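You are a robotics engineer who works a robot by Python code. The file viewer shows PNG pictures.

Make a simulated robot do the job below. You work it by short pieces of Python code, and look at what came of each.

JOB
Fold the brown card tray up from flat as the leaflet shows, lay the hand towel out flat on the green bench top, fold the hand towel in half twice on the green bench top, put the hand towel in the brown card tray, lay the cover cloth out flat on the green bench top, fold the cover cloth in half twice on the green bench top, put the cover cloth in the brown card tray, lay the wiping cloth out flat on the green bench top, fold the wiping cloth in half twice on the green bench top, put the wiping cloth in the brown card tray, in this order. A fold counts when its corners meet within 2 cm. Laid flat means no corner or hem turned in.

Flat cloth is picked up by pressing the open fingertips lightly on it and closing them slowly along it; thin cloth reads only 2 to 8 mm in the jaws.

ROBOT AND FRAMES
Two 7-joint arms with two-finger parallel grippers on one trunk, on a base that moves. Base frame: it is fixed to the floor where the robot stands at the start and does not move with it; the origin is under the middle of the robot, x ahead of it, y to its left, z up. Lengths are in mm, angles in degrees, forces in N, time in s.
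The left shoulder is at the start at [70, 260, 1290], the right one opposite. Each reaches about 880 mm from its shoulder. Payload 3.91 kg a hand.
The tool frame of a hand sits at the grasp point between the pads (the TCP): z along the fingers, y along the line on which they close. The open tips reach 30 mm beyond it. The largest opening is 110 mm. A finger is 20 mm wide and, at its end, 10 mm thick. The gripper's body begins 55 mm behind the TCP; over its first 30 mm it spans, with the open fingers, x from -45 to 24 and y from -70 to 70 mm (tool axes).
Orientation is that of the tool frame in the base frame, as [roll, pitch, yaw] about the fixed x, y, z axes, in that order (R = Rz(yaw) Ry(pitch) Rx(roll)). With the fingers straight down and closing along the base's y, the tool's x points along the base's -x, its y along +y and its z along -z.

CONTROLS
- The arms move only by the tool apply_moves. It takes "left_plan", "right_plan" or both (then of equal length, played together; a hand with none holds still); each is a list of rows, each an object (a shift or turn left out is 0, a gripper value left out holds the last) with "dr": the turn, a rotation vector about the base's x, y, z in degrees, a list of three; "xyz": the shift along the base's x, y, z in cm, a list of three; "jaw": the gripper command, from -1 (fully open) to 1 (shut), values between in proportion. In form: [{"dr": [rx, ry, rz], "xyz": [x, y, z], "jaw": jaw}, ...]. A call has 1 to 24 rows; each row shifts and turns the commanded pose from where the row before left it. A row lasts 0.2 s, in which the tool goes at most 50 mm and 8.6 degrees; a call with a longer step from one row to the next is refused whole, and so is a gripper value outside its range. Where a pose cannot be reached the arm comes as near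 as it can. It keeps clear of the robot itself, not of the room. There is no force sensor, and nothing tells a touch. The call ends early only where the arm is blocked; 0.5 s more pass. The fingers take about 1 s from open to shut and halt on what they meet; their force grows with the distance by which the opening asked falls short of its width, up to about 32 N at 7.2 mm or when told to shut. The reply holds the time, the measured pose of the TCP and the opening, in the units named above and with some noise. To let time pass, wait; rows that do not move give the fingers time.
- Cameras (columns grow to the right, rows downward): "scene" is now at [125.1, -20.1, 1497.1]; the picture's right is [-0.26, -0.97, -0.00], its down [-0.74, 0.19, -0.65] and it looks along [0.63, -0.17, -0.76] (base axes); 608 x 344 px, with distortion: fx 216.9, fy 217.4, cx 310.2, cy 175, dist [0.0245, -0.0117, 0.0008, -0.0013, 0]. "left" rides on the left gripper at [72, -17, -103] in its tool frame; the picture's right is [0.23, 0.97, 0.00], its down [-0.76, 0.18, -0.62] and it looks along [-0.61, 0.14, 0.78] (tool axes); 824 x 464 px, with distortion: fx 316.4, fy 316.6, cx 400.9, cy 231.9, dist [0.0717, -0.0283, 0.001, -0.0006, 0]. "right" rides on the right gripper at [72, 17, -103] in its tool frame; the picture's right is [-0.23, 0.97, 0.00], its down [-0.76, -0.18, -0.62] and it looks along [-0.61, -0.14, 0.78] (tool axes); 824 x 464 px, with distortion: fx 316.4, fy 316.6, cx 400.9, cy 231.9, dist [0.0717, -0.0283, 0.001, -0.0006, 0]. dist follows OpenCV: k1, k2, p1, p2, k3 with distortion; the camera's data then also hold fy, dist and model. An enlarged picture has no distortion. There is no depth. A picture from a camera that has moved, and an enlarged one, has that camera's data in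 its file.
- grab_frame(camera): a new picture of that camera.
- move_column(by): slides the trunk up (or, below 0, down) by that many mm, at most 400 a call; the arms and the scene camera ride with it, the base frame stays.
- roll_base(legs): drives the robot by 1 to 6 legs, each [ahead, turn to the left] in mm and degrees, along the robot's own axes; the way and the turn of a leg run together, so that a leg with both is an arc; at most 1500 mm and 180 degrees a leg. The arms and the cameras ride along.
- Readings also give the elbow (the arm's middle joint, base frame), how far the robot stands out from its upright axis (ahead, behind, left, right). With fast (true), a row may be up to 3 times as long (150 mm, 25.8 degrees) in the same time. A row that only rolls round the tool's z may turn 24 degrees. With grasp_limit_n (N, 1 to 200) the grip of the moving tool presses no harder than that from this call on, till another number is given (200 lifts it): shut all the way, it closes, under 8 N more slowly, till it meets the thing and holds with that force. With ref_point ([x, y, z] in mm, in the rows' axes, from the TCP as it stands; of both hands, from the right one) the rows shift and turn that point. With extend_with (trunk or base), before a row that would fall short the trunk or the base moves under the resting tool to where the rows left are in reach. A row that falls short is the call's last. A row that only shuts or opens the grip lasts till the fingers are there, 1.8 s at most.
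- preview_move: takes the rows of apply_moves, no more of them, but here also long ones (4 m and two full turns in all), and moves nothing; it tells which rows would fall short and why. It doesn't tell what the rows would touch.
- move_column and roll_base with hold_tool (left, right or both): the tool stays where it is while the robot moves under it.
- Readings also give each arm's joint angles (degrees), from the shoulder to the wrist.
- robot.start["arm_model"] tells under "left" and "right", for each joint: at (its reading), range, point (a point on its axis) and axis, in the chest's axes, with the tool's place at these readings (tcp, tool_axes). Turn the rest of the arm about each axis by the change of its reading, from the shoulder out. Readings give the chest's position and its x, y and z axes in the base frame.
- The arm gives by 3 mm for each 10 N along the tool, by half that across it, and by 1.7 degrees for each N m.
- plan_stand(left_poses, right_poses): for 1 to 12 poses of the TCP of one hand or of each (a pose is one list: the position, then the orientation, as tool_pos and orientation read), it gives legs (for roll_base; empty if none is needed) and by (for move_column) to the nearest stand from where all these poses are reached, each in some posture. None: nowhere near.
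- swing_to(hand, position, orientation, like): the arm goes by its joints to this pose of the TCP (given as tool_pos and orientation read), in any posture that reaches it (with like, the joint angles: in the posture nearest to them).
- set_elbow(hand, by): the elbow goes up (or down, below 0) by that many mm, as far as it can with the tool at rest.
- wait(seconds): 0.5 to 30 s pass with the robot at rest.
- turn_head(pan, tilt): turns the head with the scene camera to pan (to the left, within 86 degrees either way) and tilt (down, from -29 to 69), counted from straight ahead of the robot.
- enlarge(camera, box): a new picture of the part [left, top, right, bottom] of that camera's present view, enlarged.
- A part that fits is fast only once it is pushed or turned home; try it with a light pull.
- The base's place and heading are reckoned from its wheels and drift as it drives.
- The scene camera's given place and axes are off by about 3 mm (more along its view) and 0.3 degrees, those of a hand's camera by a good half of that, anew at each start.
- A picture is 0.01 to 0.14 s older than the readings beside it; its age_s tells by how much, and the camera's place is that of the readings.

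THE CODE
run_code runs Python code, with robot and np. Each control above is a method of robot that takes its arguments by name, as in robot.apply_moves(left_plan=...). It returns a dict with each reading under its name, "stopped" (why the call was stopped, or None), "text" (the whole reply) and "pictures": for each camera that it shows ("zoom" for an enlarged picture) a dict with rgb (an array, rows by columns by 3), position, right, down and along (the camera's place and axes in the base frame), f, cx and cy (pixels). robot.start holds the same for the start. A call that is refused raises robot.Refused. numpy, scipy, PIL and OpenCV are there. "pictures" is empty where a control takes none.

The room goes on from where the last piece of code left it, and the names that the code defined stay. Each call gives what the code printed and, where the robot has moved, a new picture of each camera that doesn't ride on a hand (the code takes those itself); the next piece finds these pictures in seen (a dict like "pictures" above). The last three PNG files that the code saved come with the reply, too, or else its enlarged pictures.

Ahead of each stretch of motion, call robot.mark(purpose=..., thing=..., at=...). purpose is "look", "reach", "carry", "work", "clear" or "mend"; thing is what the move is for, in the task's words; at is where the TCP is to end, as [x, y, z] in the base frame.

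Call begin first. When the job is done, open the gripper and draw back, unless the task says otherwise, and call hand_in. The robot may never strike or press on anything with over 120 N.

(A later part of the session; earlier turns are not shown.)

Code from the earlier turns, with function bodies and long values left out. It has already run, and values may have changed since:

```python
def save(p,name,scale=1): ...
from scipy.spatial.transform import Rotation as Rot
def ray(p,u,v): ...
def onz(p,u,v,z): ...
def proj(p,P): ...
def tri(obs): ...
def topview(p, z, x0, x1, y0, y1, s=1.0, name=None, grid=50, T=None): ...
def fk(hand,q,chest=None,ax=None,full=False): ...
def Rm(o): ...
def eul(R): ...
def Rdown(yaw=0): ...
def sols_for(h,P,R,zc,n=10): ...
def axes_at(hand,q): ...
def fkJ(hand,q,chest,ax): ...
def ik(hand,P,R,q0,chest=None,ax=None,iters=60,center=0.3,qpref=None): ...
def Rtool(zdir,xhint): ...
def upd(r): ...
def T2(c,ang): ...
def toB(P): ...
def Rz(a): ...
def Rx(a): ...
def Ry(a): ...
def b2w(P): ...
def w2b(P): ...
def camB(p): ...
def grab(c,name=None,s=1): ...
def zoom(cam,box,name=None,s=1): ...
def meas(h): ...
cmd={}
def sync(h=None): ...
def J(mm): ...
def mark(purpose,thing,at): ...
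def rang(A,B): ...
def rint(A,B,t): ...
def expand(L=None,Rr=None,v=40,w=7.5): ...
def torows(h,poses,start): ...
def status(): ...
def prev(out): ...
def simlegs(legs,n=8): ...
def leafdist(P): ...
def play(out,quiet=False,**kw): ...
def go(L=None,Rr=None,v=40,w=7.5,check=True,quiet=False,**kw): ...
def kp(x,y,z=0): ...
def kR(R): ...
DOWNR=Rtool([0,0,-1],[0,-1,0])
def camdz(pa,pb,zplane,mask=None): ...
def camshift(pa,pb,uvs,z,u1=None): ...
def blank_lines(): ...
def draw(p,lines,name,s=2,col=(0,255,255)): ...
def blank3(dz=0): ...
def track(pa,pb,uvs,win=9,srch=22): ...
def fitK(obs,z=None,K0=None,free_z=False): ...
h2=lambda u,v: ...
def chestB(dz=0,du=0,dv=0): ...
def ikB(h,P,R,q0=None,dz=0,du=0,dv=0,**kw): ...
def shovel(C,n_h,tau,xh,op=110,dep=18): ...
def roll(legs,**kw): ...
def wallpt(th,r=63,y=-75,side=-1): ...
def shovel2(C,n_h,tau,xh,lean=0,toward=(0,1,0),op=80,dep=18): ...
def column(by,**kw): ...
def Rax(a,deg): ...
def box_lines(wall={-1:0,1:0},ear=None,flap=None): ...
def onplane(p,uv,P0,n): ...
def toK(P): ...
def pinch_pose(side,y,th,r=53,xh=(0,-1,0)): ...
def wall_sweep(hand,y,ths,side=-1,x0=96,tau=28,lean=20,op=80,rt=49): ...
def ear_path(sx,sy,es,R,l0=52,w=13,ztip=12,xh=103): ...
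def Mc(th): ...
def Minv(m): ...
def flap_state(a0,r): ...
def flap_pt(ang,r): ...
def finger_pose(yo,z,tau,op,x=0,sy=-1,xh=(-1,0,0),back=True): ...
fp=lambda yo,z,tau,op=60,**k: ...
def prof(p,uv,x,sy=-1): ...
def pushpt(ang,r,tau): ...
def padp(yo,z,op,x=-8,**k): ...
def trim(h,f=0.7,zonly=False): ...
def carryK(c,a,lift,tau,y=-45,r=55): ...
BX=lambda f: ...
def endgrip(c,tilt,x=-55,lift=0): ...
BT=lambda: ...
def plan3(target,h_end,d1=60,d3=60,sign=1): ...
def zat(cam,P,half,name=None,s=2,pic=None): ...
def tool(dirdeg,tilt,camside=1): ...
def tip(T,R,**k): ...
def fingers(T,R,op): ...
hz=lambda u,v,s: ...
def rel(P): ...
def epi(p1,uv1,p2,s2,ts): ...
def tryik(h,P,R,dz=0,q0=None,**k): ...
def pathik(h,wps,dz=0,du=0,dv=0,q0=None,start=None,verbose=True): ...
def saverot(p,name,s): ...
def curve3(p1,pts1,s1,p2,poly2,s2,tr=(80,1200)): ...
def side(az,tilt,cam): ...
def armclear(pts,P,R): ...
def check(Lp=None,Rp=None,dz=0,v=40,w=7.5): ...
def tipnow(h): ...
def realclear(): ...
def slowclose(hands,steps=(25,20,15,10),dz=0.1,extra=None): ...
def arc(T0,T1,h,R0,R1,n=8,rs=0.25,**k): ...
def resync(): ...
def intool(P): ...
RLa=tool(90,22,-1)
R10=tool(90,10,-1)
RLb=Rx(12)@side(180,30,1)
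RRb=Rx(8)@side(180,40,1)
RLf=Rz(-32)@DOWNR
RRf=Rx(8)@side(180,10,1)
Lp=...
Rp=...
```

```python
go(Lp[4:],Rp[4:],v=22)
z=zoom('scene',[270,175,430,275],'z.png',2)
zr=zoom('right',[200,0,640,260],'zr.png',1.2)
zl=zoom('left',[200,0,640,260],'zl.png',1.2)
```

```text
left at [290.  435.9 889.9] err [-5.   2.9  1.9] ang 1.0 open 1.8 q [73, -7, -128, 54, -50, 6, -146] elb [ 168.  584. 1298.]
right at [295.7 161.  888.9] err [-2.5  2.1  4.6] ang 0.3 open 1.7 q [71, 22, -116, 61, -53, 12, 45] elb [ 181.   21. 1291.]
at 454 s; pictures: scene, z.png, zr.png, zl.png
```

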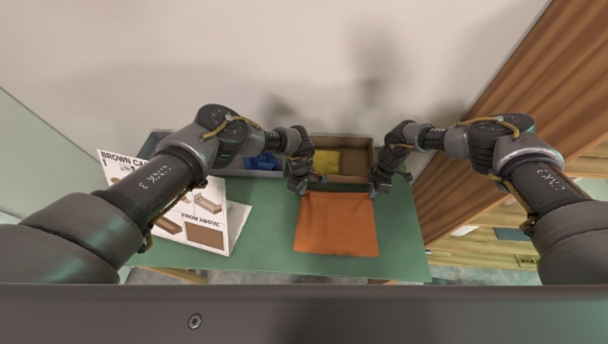

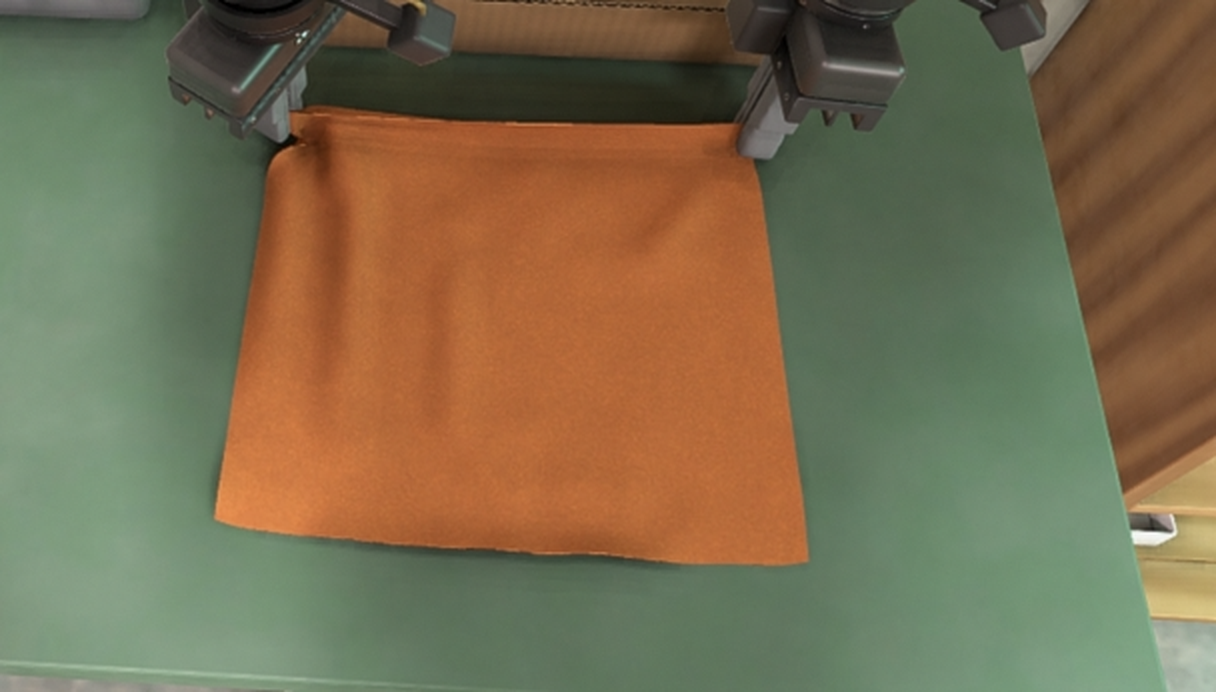

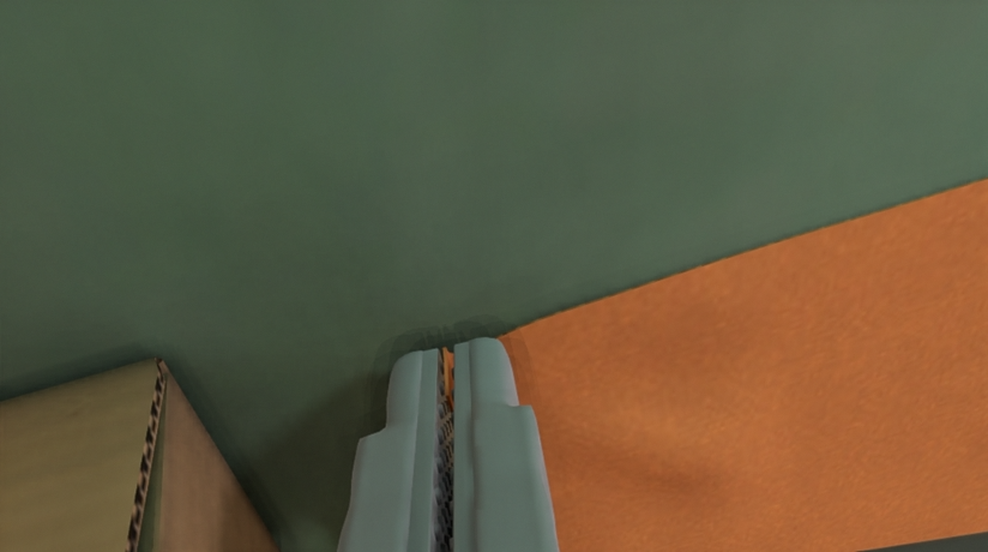

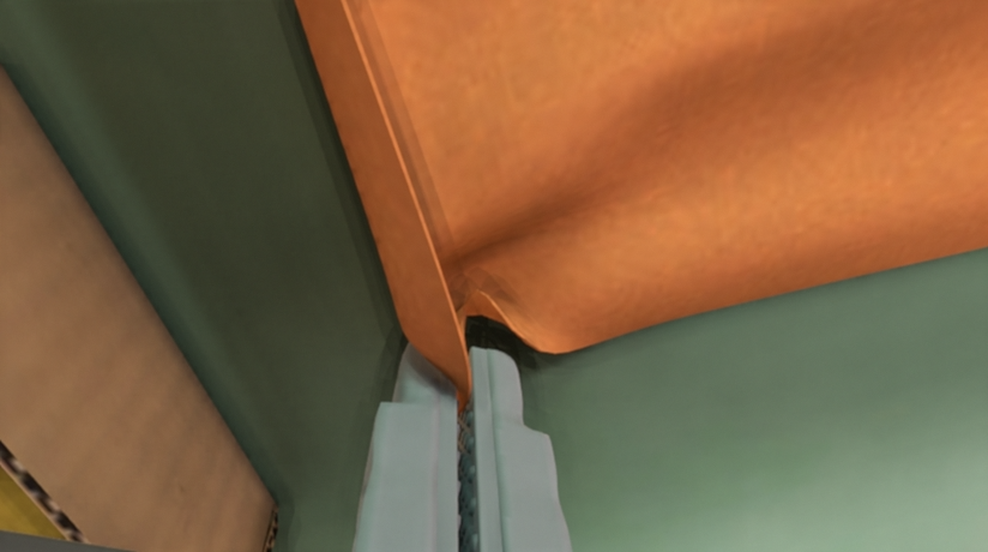

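```python
mark('clear','cover cloth',cmd['right'][0]+[12,0,45])
Lp=[dict(d=[1,2,-2],j=J(12),n=3),dict(d=[19,0,2],v=7),dict(d=[-2,0,14],v=14),dict(p=[292,433,925],R=DOWNR,j=J(28),v=20)]
Rp=[dict(d=[1,0,-2],j=J(12),n=3),dict(d=[19,-1,2],v=7),dict(d=[-2,0,14],v=14),dict(p=[292,163,922],R=DOWNR,j=J(28),v=20)]
go(Lp,Rp)
z=zoom('scene',[270,175,430,275],'z.png',2)
zr=zoom('right',[200,0,640,260],'zr.png',1.2)
zl=zoom('left',[200,0,640,260],'zl.png',1.2)
```

```text
left at [285.7 434.9 926.5] err [-6.3  1.9  1.5] ang 0.8 open 27.7 q [74, -3, -117, 61, -59, -2, -115] elb [ 177.  610. 1311.]
right at [287.  164.6 925.4] err [-5.   1.6  3.4] ang 0.6 open 27.9 q [75, 26, -115, 80, -57, -8, 58] elb [ 185.   -2. 1324.]
at 457 s; pictures: scene, z.png, zr.png, zl.png
```

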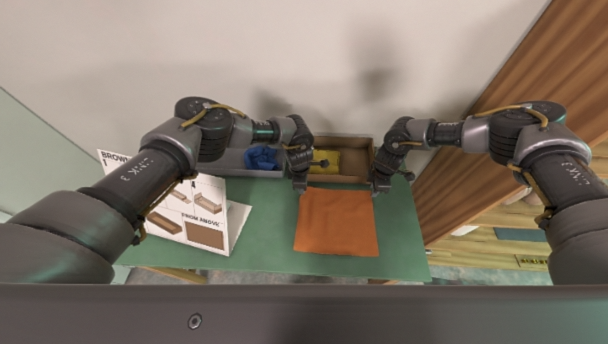

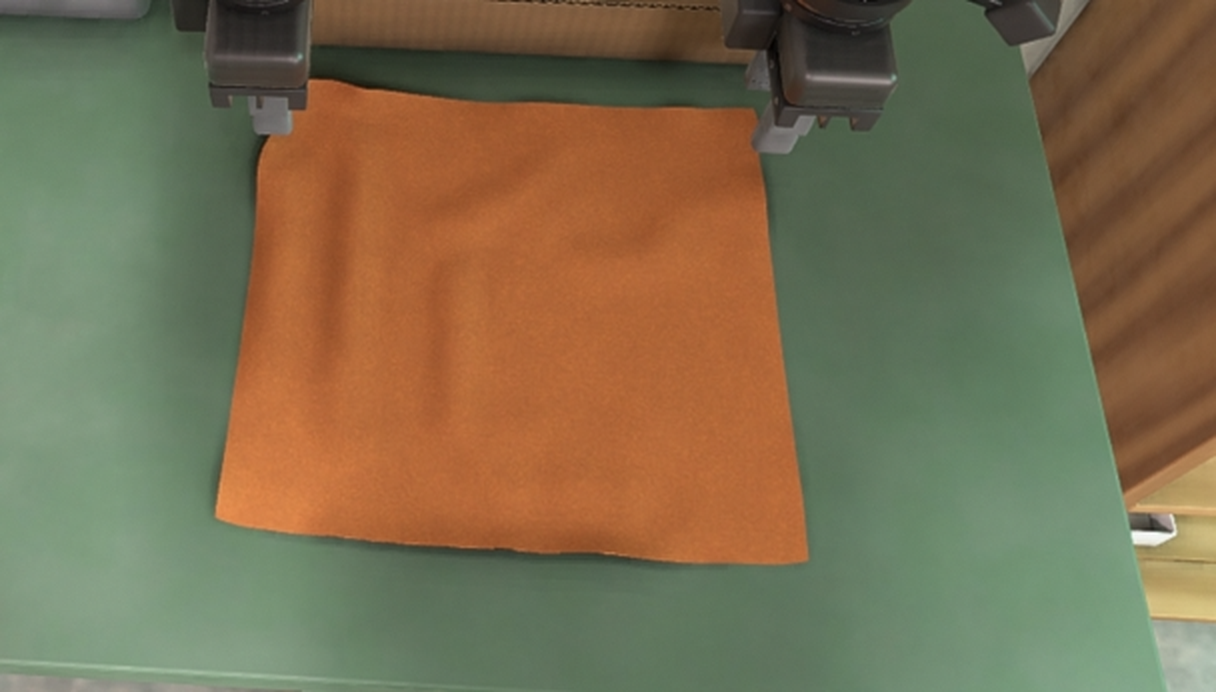

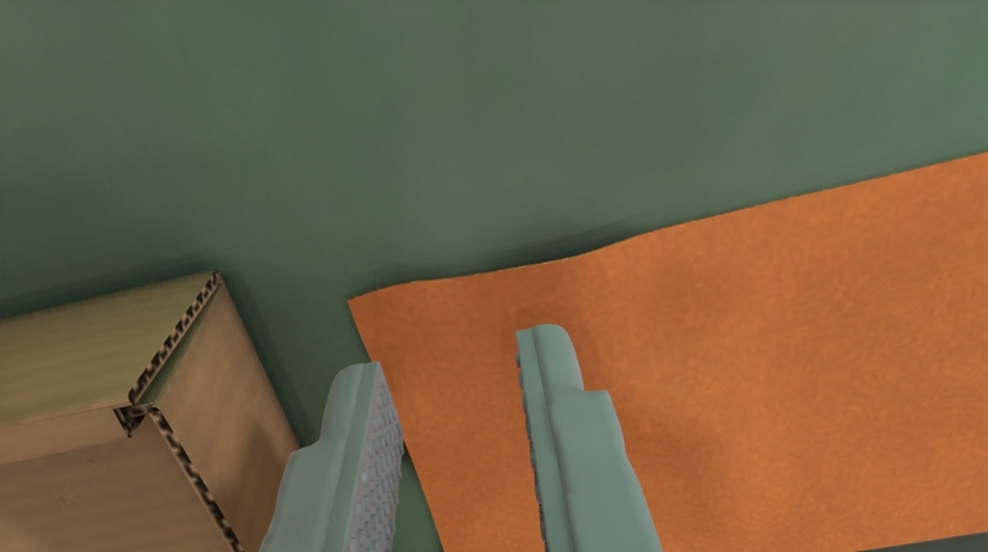

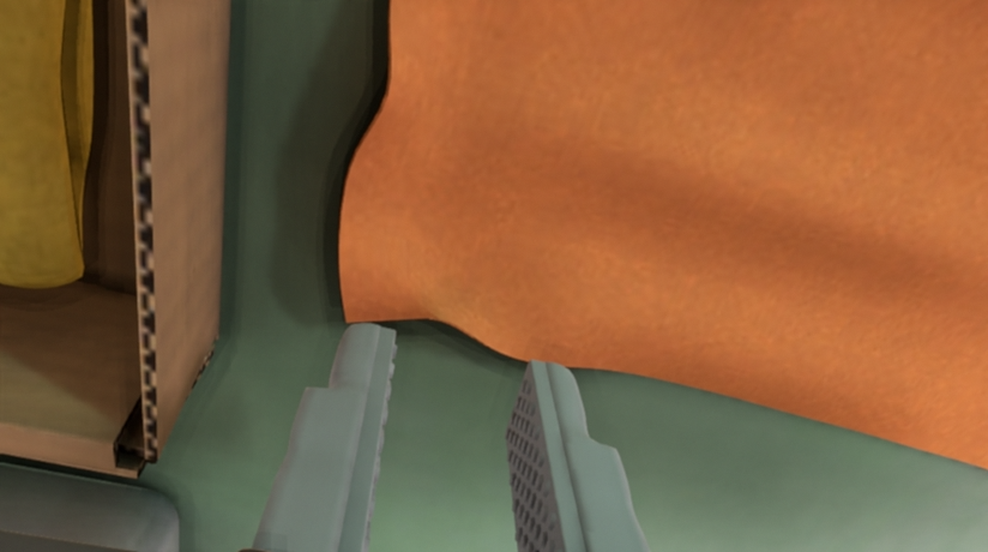

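```python
C={k:onz(z,*hz(*px,2),854) for k,px in dict(NL=(216,519),NR=(808,560),FR=(754,110)).items()}
for k in C: print(k,C[k].round(1))
print('FR r',onz(zr,*hz(348,300,1.2),852).round(1),*tri([(z,*hz(754,110,2)),(zr,*hz(348,300,1.2))]))
print('FL l',[onz(zl,*hz(346,322,1.2),zz).round(1) for zz in(852,858,864)])
hem=curve3(zl,[(390,30),(385,95),(362,140),(345,190)],1.2,z,[(310,79),(335,80),(360,87),(420,96),(480,102),(600,106)],2,tr=(80,330))
hem=curve3(zl,[(480,343),(520,360),(620,373),(750,403),(900,445)],1.2,z,[(270,134),(261,150),(257,175),(255,230),(247,300),(232,410)],2,tr=(80,330))
```

```text
NL [ 68.9 448.5 854. ]
NR [ 62.1 156.7 854. ]
FR [313.9 155.9 854. ]
FR r [316.1 160.  852. ] [313.5 157.3 857.2] [1.3, 1.3]
FL l [array([314.3, 447.2, 852. ]), array([313.9, 444.4, 858. ]), array([313.5, 441.5, 864. ])]
(390, 30) [313.3 377.5 862.6] 0.2
(385, 95) [312.1 388.3 867.9] 0.1
(362, 140) [315.5 398.  866.8] 0.1
(345, 190) [318.1 409.9 863.3] 0.1
(480, 343) [279.4 436.9 869.3] 2.1
(520, 360) [268.5 438.4 870.9] 0.0
(620, 373) [238.6 440.5 861.4] 0.2
(750, 403) [199.8 440.7 862. ] 0.2
(900, 445) [152.4 442.4 864.5] 0.1
at 457 s; pictures: none, as the robot has not moved
```

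```python
cmd['left']=(cmd['left'][0]+[-5,1.5,1.2],cmd['left'][1]); cmd['right']=(cmd['right'][0]+[-3.5,1.3,3.3],cmd['right'][1])
PL=np.array([296,431,880.]); PR=np.array([296,170.5,880.])
mark('reach','cover cloth',PR)
go([dict(p=PL+[0,0,12],j=J(26),v=20),dict(p=PL,v=5)],[dict(p=PR+[0,0,12],j=J(26),v=20),dict(p=PR,v=5)])
slowclose(['left','right'],steps=(21,16,11,6))
zl=zoom('left',[250,60,570,240],'zl.png',1.3); zr=zoom('right',[250,60,570,240],'zr.png',1.3)
z=zoom('scene',[270,175,430,275],'z.png',2)
```

```text
left at [295.9 430.2 880.5] err [-0.1 -0.8  0.5] ang 0.8 open 25.6 q [69, -8, -121, 46, -55, 3, -122] elb [ 160.  578. 1279.]
right at [295.4 170.4 881.4] err [-0.6 -0.1  1.4] ang 0.4 open 25.5 q [71, 21, -118, 70, -51, -6, 54] elb [ 182.   23. 1294.]
left at [294.6 429.8 881.4] err [-1.4 -1.2  0.9] ang 0.8 open 0.0 q [69, -8, -121, 46, -55, 3, -122] elb [ 161.  576. 1276.]
right at [295.  170.2 880.9] err [-1.  -0.3  0.4] ang 0.4 open 0.0 q [71, 21, -118, 70, -51, -6, 54] elb [ 182.   23. 1294.]
at 461 s; pictures: scene, zl.png, zr.png, z.png
```

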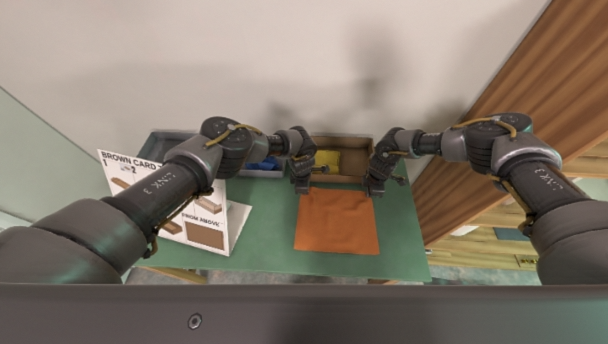

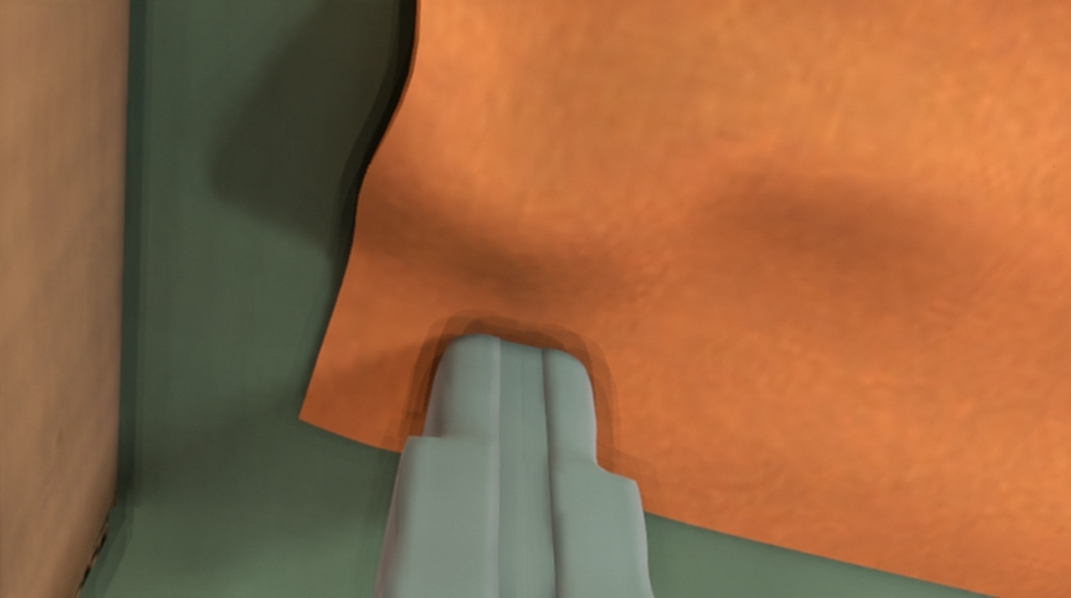

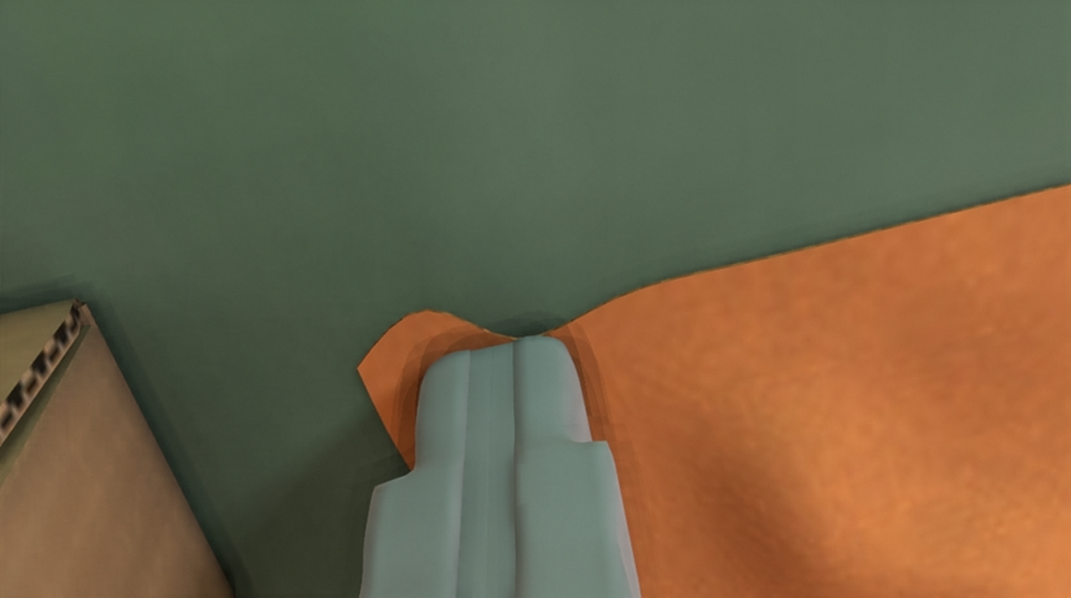

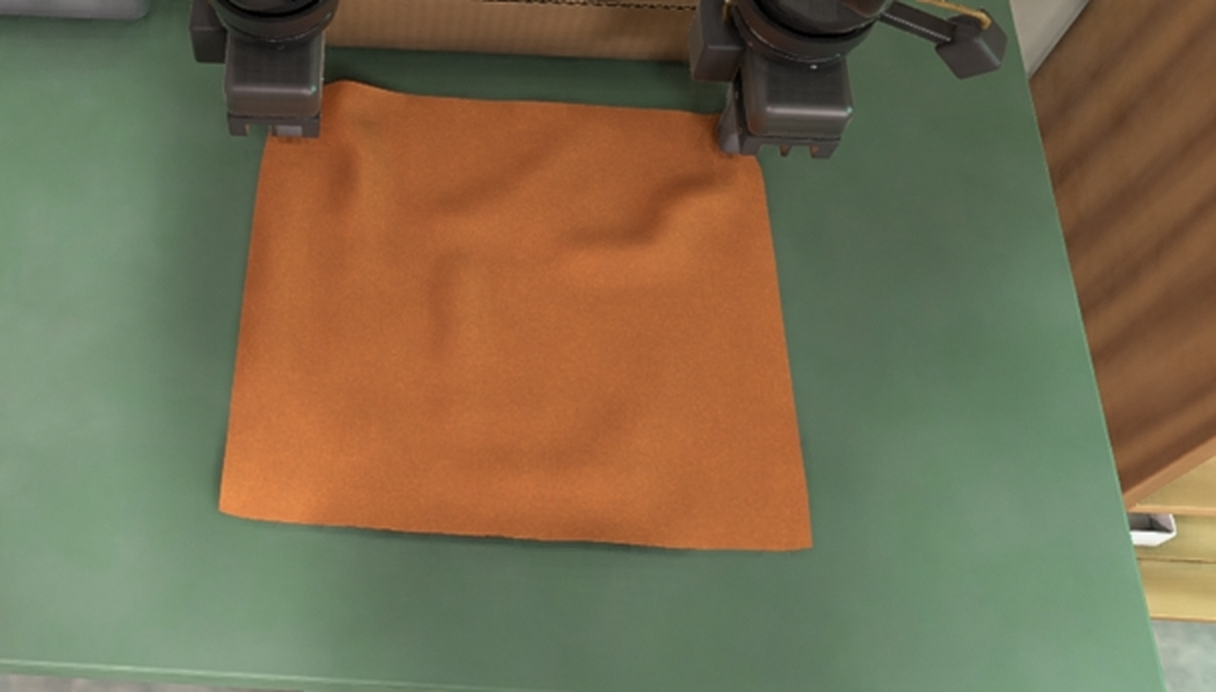

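```python
print('FL',onz(zl,*hz(300,418,1.3),852).round(1),'FR',onz(zr,*hz(358,370,1.3),854).round(1))
print(onz(z,*hz(220,511,2),854).round(1),onz(z,*hz(811,547,2),854).round(1))
mark('mend','cover cloth',[292,170,900])
go([dict(d=[0,0,8],v=8),dict(d=[-3,0,10],j=J(42),n=3)],[dict(d=[0,0,8],v=8),dict(d=[-3,0,10],j=J(42),n=3)])
zl=zoom('left',[200,30,620,267],'zl.png',1.3); zr=zoom('right',[200,30,620,267],'zr.png',1.3)
z=zoom('scene',[270,175,430,275],'z.png',2)
```

```text
FL [321.9 439.2 852. ] FR [314.4 162.9 854. ]
[ 73. 447. 854.] [ 68.4 154.4 854. ]
left at [292.1 431.5 897.6] err [-0.9  0.5 -0.9] ang 1.3 open 42.2 q [71, -6, -119, 52, -56, 1, -119] elb [ 169.  590. 1292.]
right at [291.5 171.4 898.6] err [-1.5  0.9  0.1] ang 0.4 open 42.3 q [72, 22, -117, 74, -53, -7, 56] elb [ 185.   17. 1308.]
at 462 s; pictures: scene, zl.png, zr.png, z.png
```

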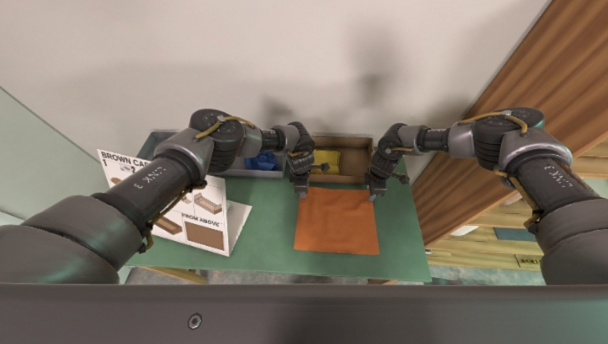

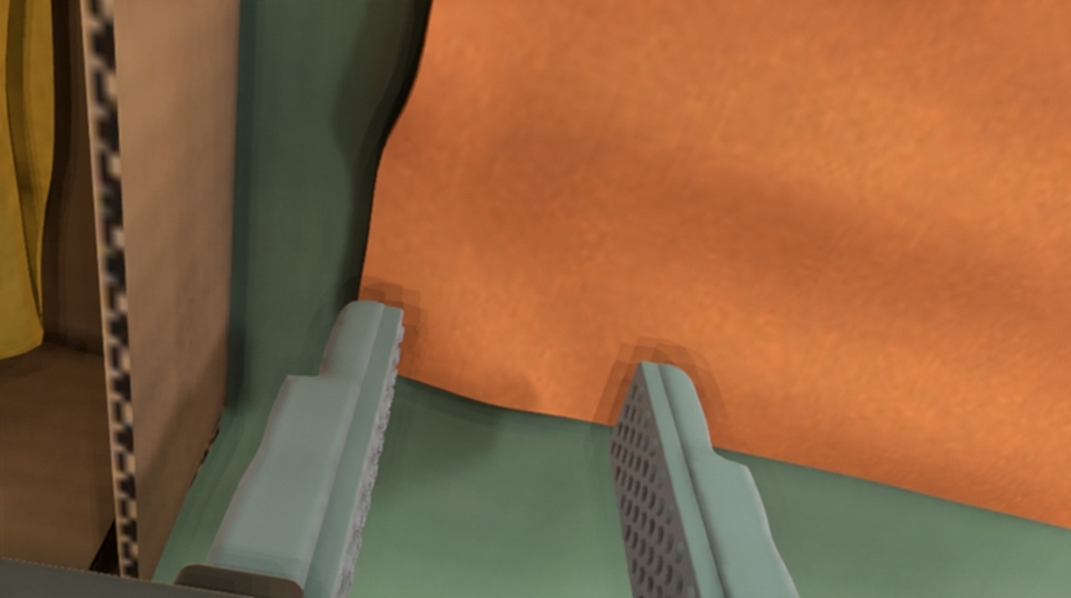

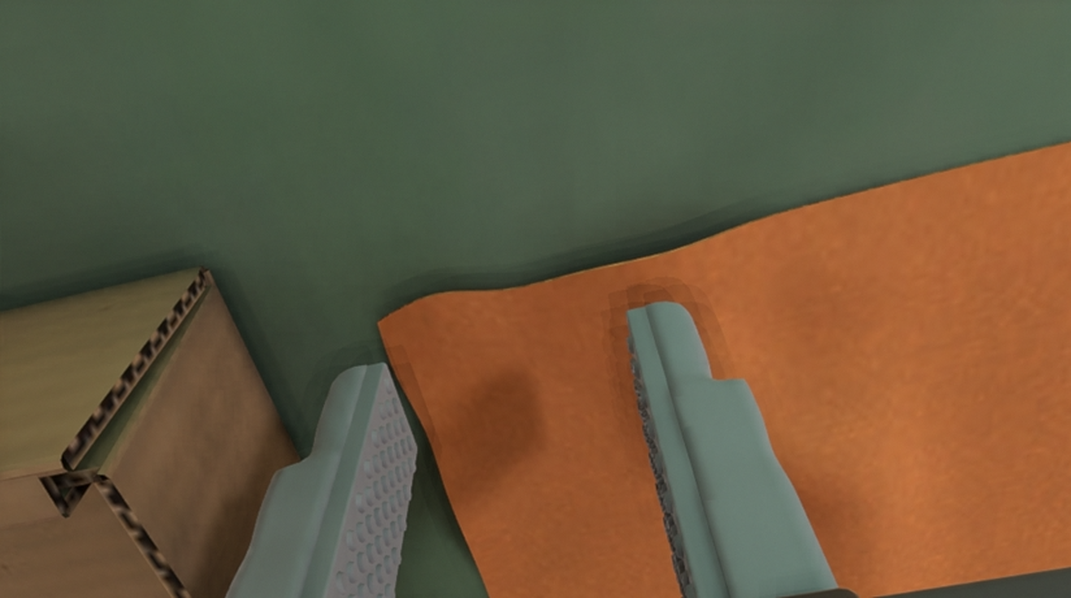

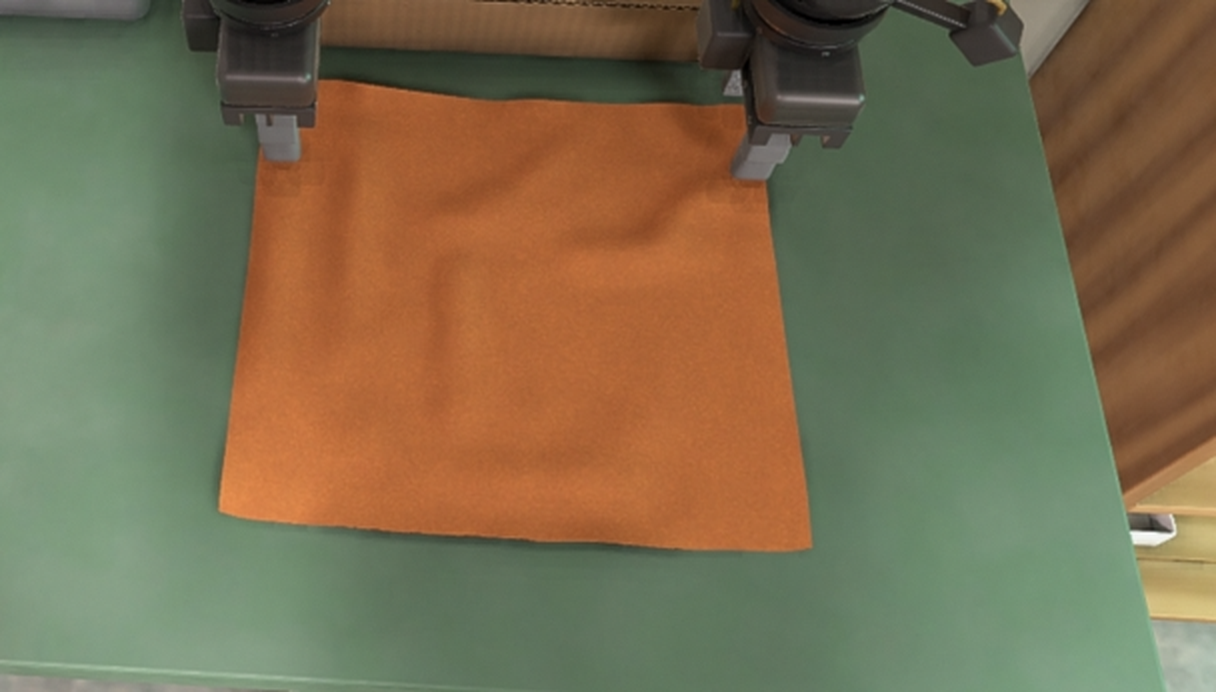

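```python
for h in('left','right'):
    P,R=meas(h); print(h,'y slope deg',np.degrees(R[2,1]).round(2),'x slope',np.degrees(R[2,0]).round(2),'rotvec',np.degrees(Rot.from_matrix(R@cmd[h][1].T).as_rotvec()).round(2))
FR=onz(zr,*hz(378,322,1.3),853); print('FR',FR.round(1),'side',onz(zr,*hz(620,263,1.3),853).round(1))
print('L edges',onz(zl,*hz(360,295,1.3),853).round(1),onz(zl,*hz(402,377,1.3),853).round(1),onz(zl,*hz(605,424,1.3),852).round(1))
r=robot.wait(seconds=0.5); upd(r)
for h in('left','right'):
    P,R=meas(h); print(h,'y slope deg',np.degrees(R[2,1]).round(2),'x slope',np.degrees(R[2,0]).round(2),'rotvec',np.degrees(Rot.from_matrix(R@cmd[h][1].T).as_rotvec()).round(2))
```

```text
left y slope deg -0.2 x slope 1.3 rotvec [-1.3 -0.2  0.1]
right y slope deg -0.2 x slope -0.4 rotvec [ 0.4 -0.2 -0. ]
FR [319.  162.4 853. ] side [270.6 161.2 853. ]
L edges [323.2 428.8 853. ] [312.7 444.4 853. ] [268.5 446.2 852. ]
left y slope deg -0.1 x slope 1.3 rotvec [-1.3 -0.1  0.1]
right y slope deg -0.1 x slope -0.4 rotvec [ 0.4 -0.1 -0. ]
at 463 s; pictures: scene
```

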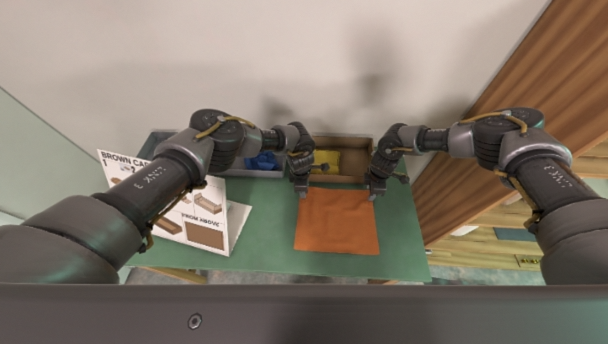

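```python
cmd['left']=(cmd['left'][0],Rx(-1.1)@cmd['left'][1]); cmd['right']=(cmd['right'][0],Rx(0.35)@cmd['right'][1])
PL=np.array([297,431.5,878.3]); PR=np.array([292,172.5,878.3])
mark('reach','cover cloth',PR)
go([dict(p=PL+[0,0,8],R=DOWNR,v=20),dict(p=PL,v=4)],[dict(p=PR+[0,0,8],R=DOWNR,v=20),dict(p=PR,v=4)])
slowclose(['left','right'],steps=(38,34,30,26,22,18,14,10,6),dz=0.05)
zl=zoom('left',[250,60,570,240],'zl.png',1.3); zr=zoom('right',[250,60,570,240],'zr.png',1.3)
z=zoom('scene',[270,175,430,275],'z.png',2)
```

```text
left at [297.  431.1 882.2] err [ 0.  -0.4  3.9] ang 0.1 open 42.2 q [69, -9, -122, 44, -55, 4, -122] elb [ 155.  570. 1279.]
right at [292.1 172.9 881.6] err [0.1 0.4 3.3] ang 0.2 open 41.9 q [70, 21, -117, 71, -52, -7, 55] elb [ 182.   25. 1294.]
left at [296.7 430.9 882.2] err [-0.3 -0.6  3.4] ang 0.2 open 2.2 q [69, -9, -122, 44, -56, 3, -122] elb [ 155.  570. 1279.]
right at [291.8 173.1 881.6] err [-0.2  0.6  2.8] ang 0.2 open 2.1 q [70, 21, -117, 71, -52, -7, 55] elb [ 182.   25. 1290.]
at 469 s; pictures: scene, zl.png, zr.png, z.png
```

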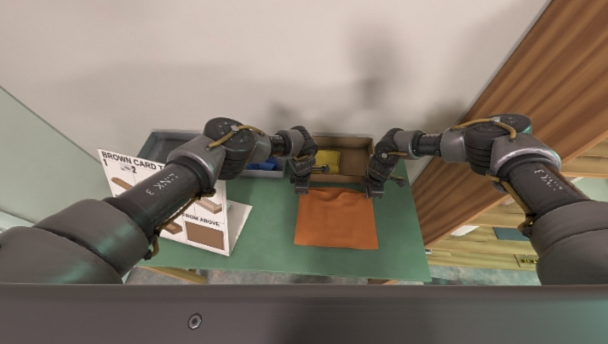

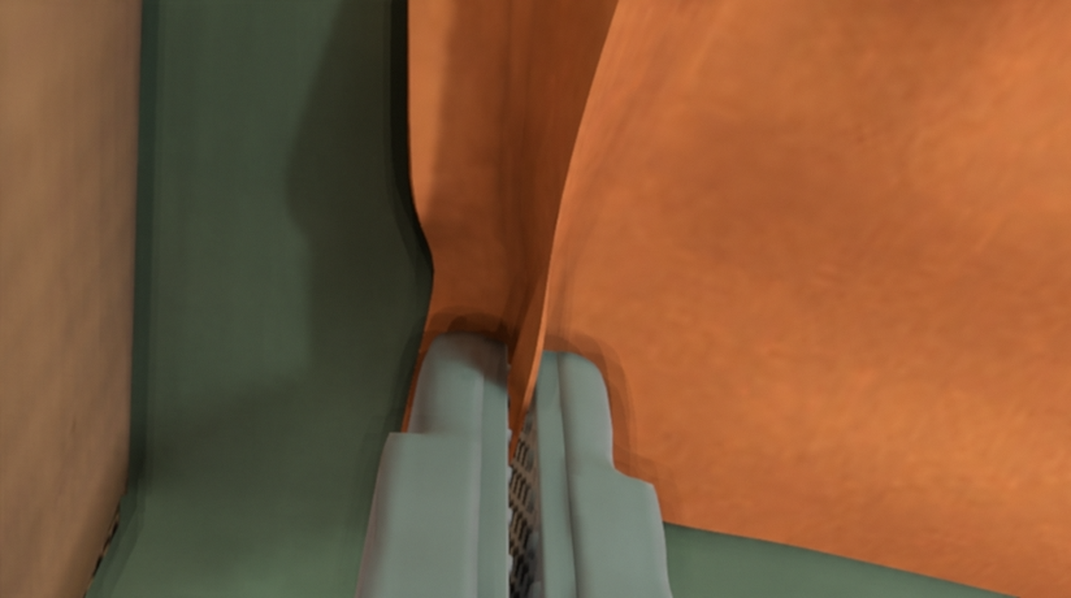

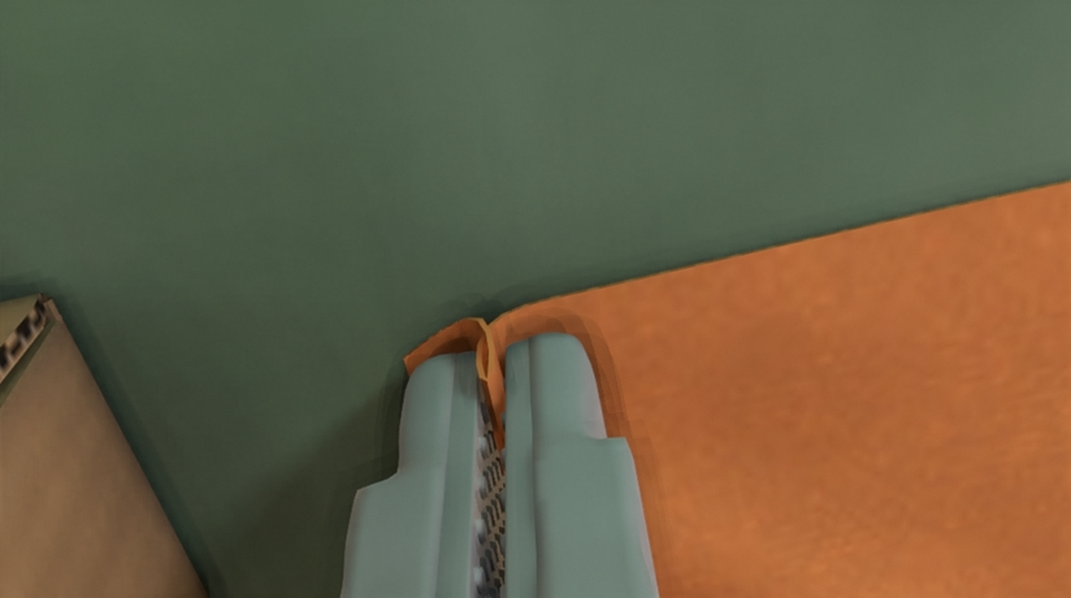

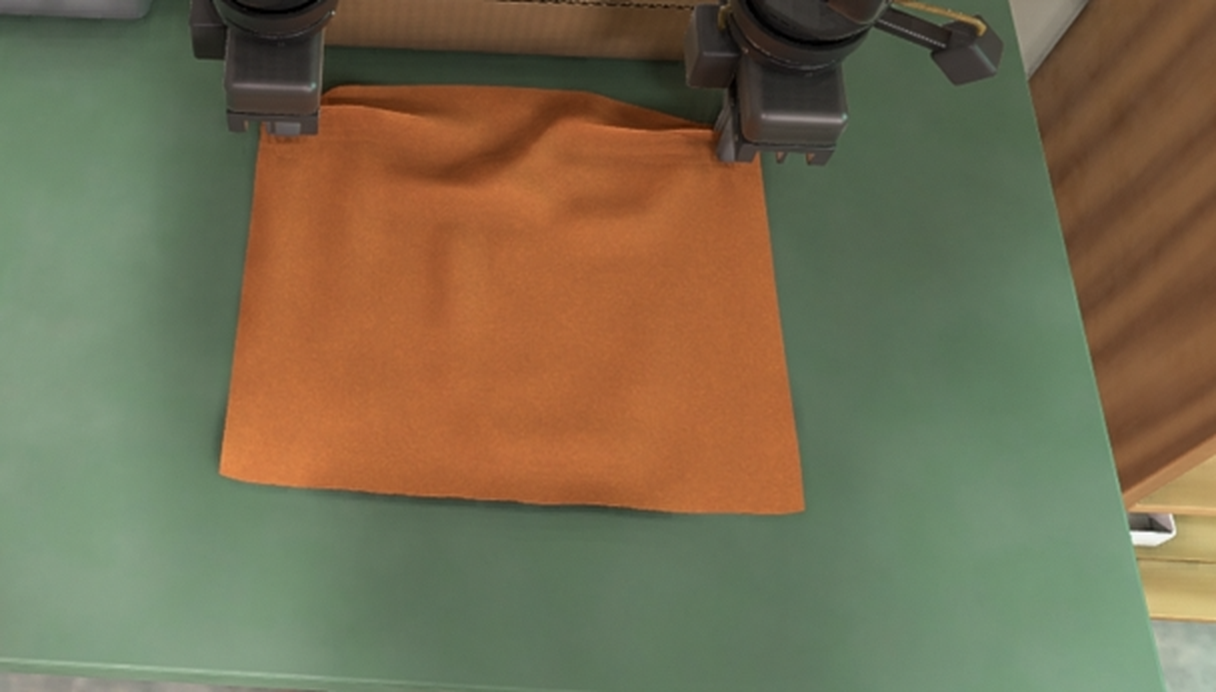

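```python
NL=onz(z,*hz(220,473,2),854); NR=onz(z,*hz(804,510,2),854); print(NL.round(1),NR.round(1))
RLe=Rx(-6)@side(0,16,-1); RRe=Rx(8)@side(0,18,-1)
uL=NL[0]+124; uR=NR[0]+124
vL=NL[1]-14; vR=NR[1]+15
Lp=[tip([293,431.5,862],DOWNR,v=8),tip([uL,(431.5+vL)/2,931],rint(DOWNR,RLe,.4)),tip([uL-66,vL,866],RLe)]
Rp=[tip([288,172.5,862],DOWNR,v=8),tip([uR,(172.5+vR)/2,931],rint(DOWNR,RRe,.4)),tip([uR-66,vR,866],RRe)]
check(Lp+[tip([uL-115,vL,862],RLe)],Rp+[tip([uR-115,vR,862],RRe)])
mark('work','cover cloth',Rp[-1]['p'])
go(Lp,Rp,v=16)
zl=zoom('left',[170,0,650,270],'zl.png',1.3); zr=zoom('right',[170,0,650,270],'zr.png',1.3)
z=zoom('scene',[270,175,430,275],'z.png',2)
```

```text
[ 91.1 448.7 854. ] [ 85.6 155.5 854. ]
left rows 10 err 0 margin 15 leaf 54 shelf 565 bodyz 919 q [54, 10, -109, 104, -65, -56, -94] elb [ 115.  690. 1200.]
right rows 10 err 0 margin 20 leaf 424 shelf 70 bodyz 917 q [39, 47, -98, 119, -29, -60, 38] elb [  23. -129. 1208.]
every row is in reach
left at [138.9 437.2 893.6] err [-2.  -0.5 -1.1] ang 0.3 open 2.2 q [66, 6, -121, 101, -53, -46, -93] elb [ 153.  669. 1256.]
right at [133.1 165.  893.6] err [-1.2 -1.6 -0.7] ang 0.3 open 2.1 q [60, 41, -120, 115, -28, -52, 53] elb [ 106.  -97. 1259.]
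at 472 s; pictures: scene, zl.png, zr.png, z.png
```

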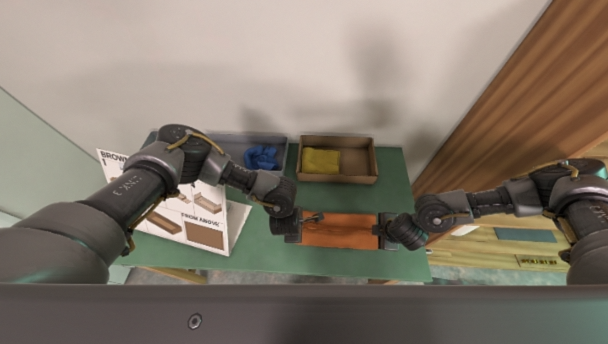

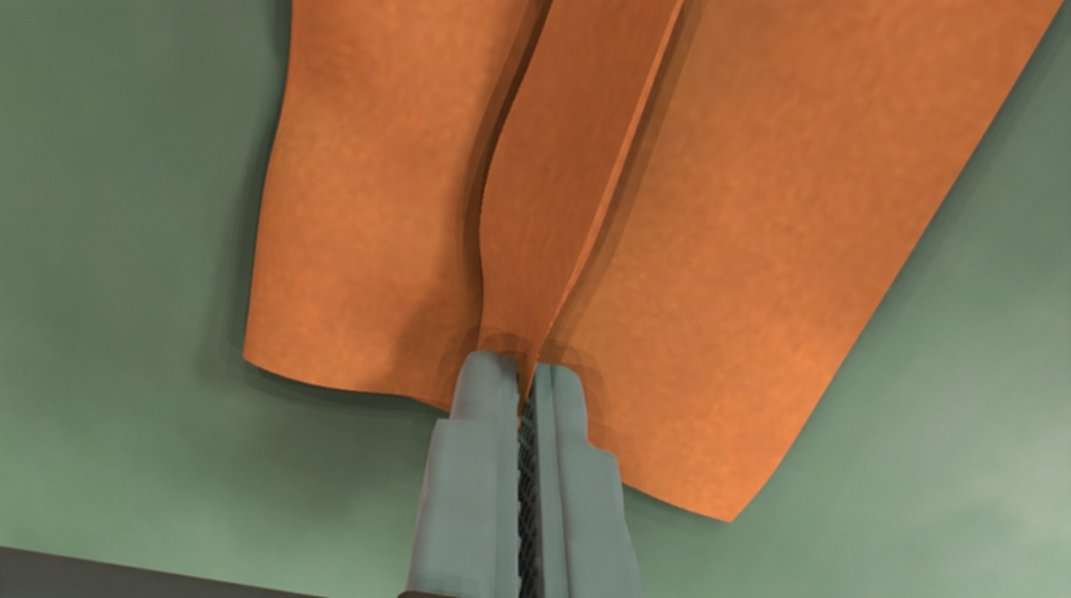

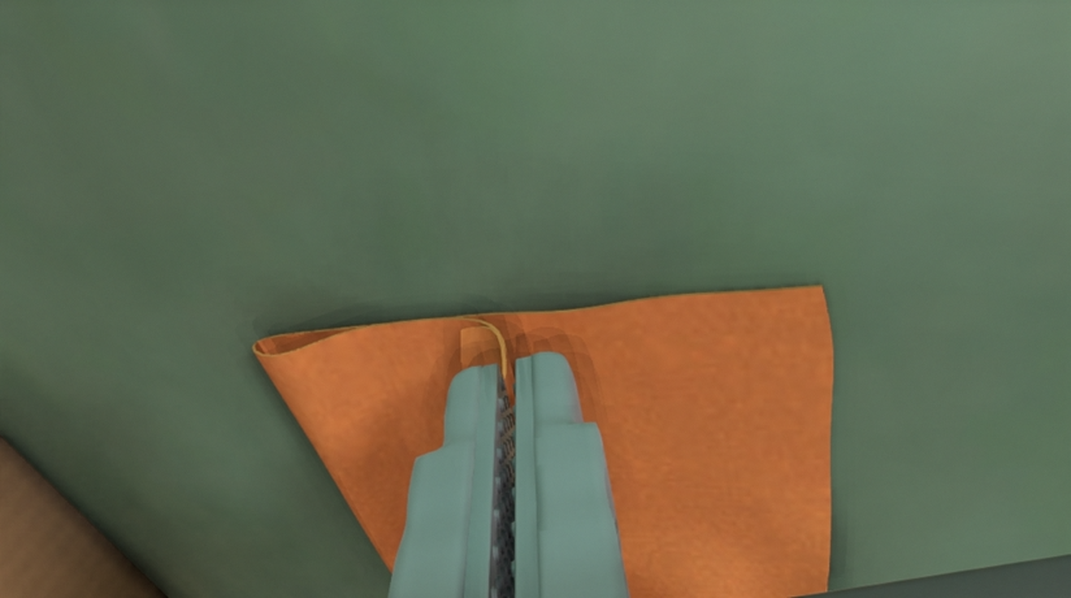

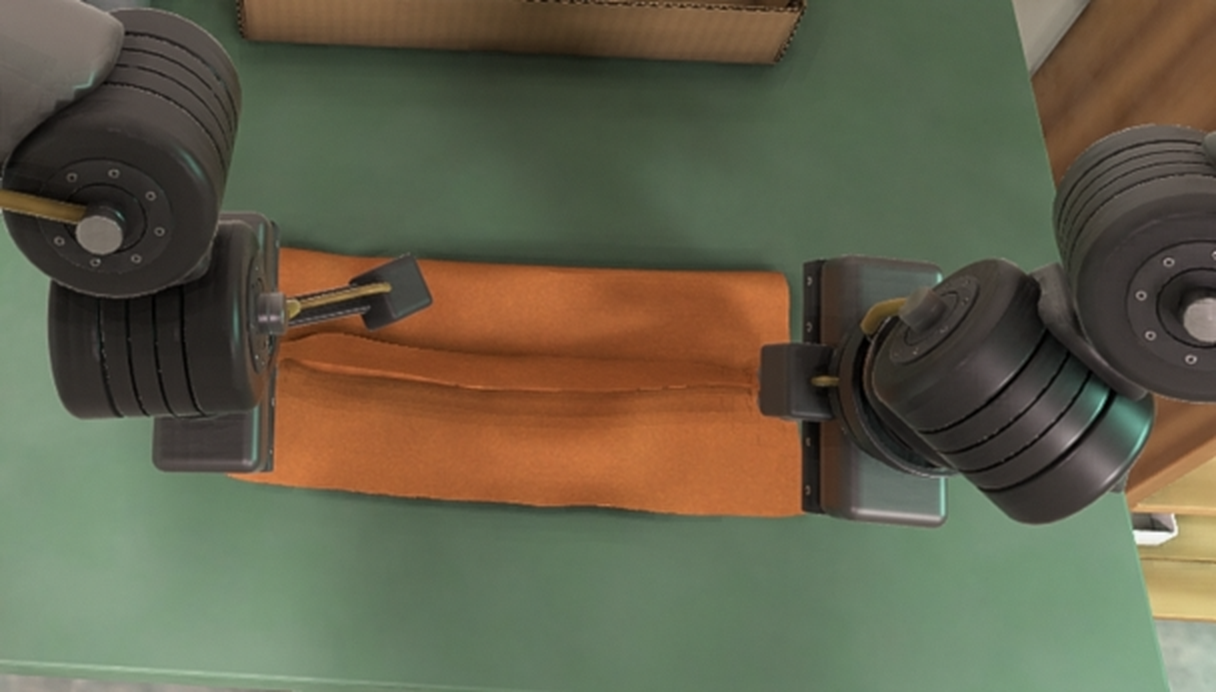

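```python
a=onz(zl,*hz(731,521,1.3),853); b=onz(zl,*hz(244,358,1.3),858); print('L corner',a.round(1),'fold',b.round(1),(b-a).round(1))
a=onz(zr,*hz(822,286,1.3),854); b=onz(zr,*hz(252,347,1.3),858); print('R corner',a.round(1),'fold',b.round(1),(b-a).round(1))
for px,zz in [((790,272),860),((560,267),860),((285,249),861),((228,475),854),((800,514),854),((540,506),854)]: print(px,onz(z,*hz(*px,2),zz).round(1))
```

```text
L corner [ 93.1 452.3 853. ] fold [214.  452.7 858. ] [120.9   0.4   5. ]
R corner [ 87.2 157.9 854. ] fold [213.1 158.7 858. ] [125.8   0.8   4. ]
(790, 272) [210.6 150.2 860. ]
(560, 267) [208. 274. 860.]
(285, 249) [211.5 423.  861. ]
(228, 475) [ 90.7 444.6 854. ]
(800, 514) [ 84.1 158.9 854. ]
(540, 506) [ 82.3 287.9 854. ]
at 472 s; pictures: none, as the robot has not moved
```

```python
tl=tipnow('left'); tr_=tipnow('right')
Lp=[tip([tl[0]-4,vL,862],RLe,v=8),tip([tl[0]-6,vL,862],RLe,j=J(14),n=3),tip([tl[0]-48,vL+1,863],RLe,v=9),tip([tl[0]-55,vL+5,895],RLe,v=18)]
Rp=[tip([tr_[0]-9,vR,862],RRe,v=8),tip([tr_[0]-11,vR,862],RRe,j=J(14),n=3),tip([tr_[0]-52,vR-1,863],RRe,v=9),tip([tr_[0]-58,vR-8,895],RRe,v=18)]
go(Lp[:1],Rp[:1],quiet=True)
mark('clear','cover cloth',Rp[-1]['p'])
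go(Lp[1:],Rp[1:])
zl=zoom('left',[70,30,650,356],'zl.png',1.3); zr=zoom('right',[70,0,650,326],'zr.png',1.3)
z=zoom('scene',[270,185,430,285],'z.png',2)
```

```text
left at [ 86.2 444.  922.1] err [ 0.4  1.3 -1.6] ang 0.3 open 13.9 q [66, 5, -120, 112, -66, -52, -76] elb [ 155.  660. 1256.]
right at [ 76.8 158.9 923.2] err [ 0.4  0.3 -0.1] ang 0.2 open 14.0 q [59, 44, -123, 126, -26, -62, 54] elb [  90. -114. 1264.]
at 477 s; pictures: scene, zl.png, zr.png, z.png
```

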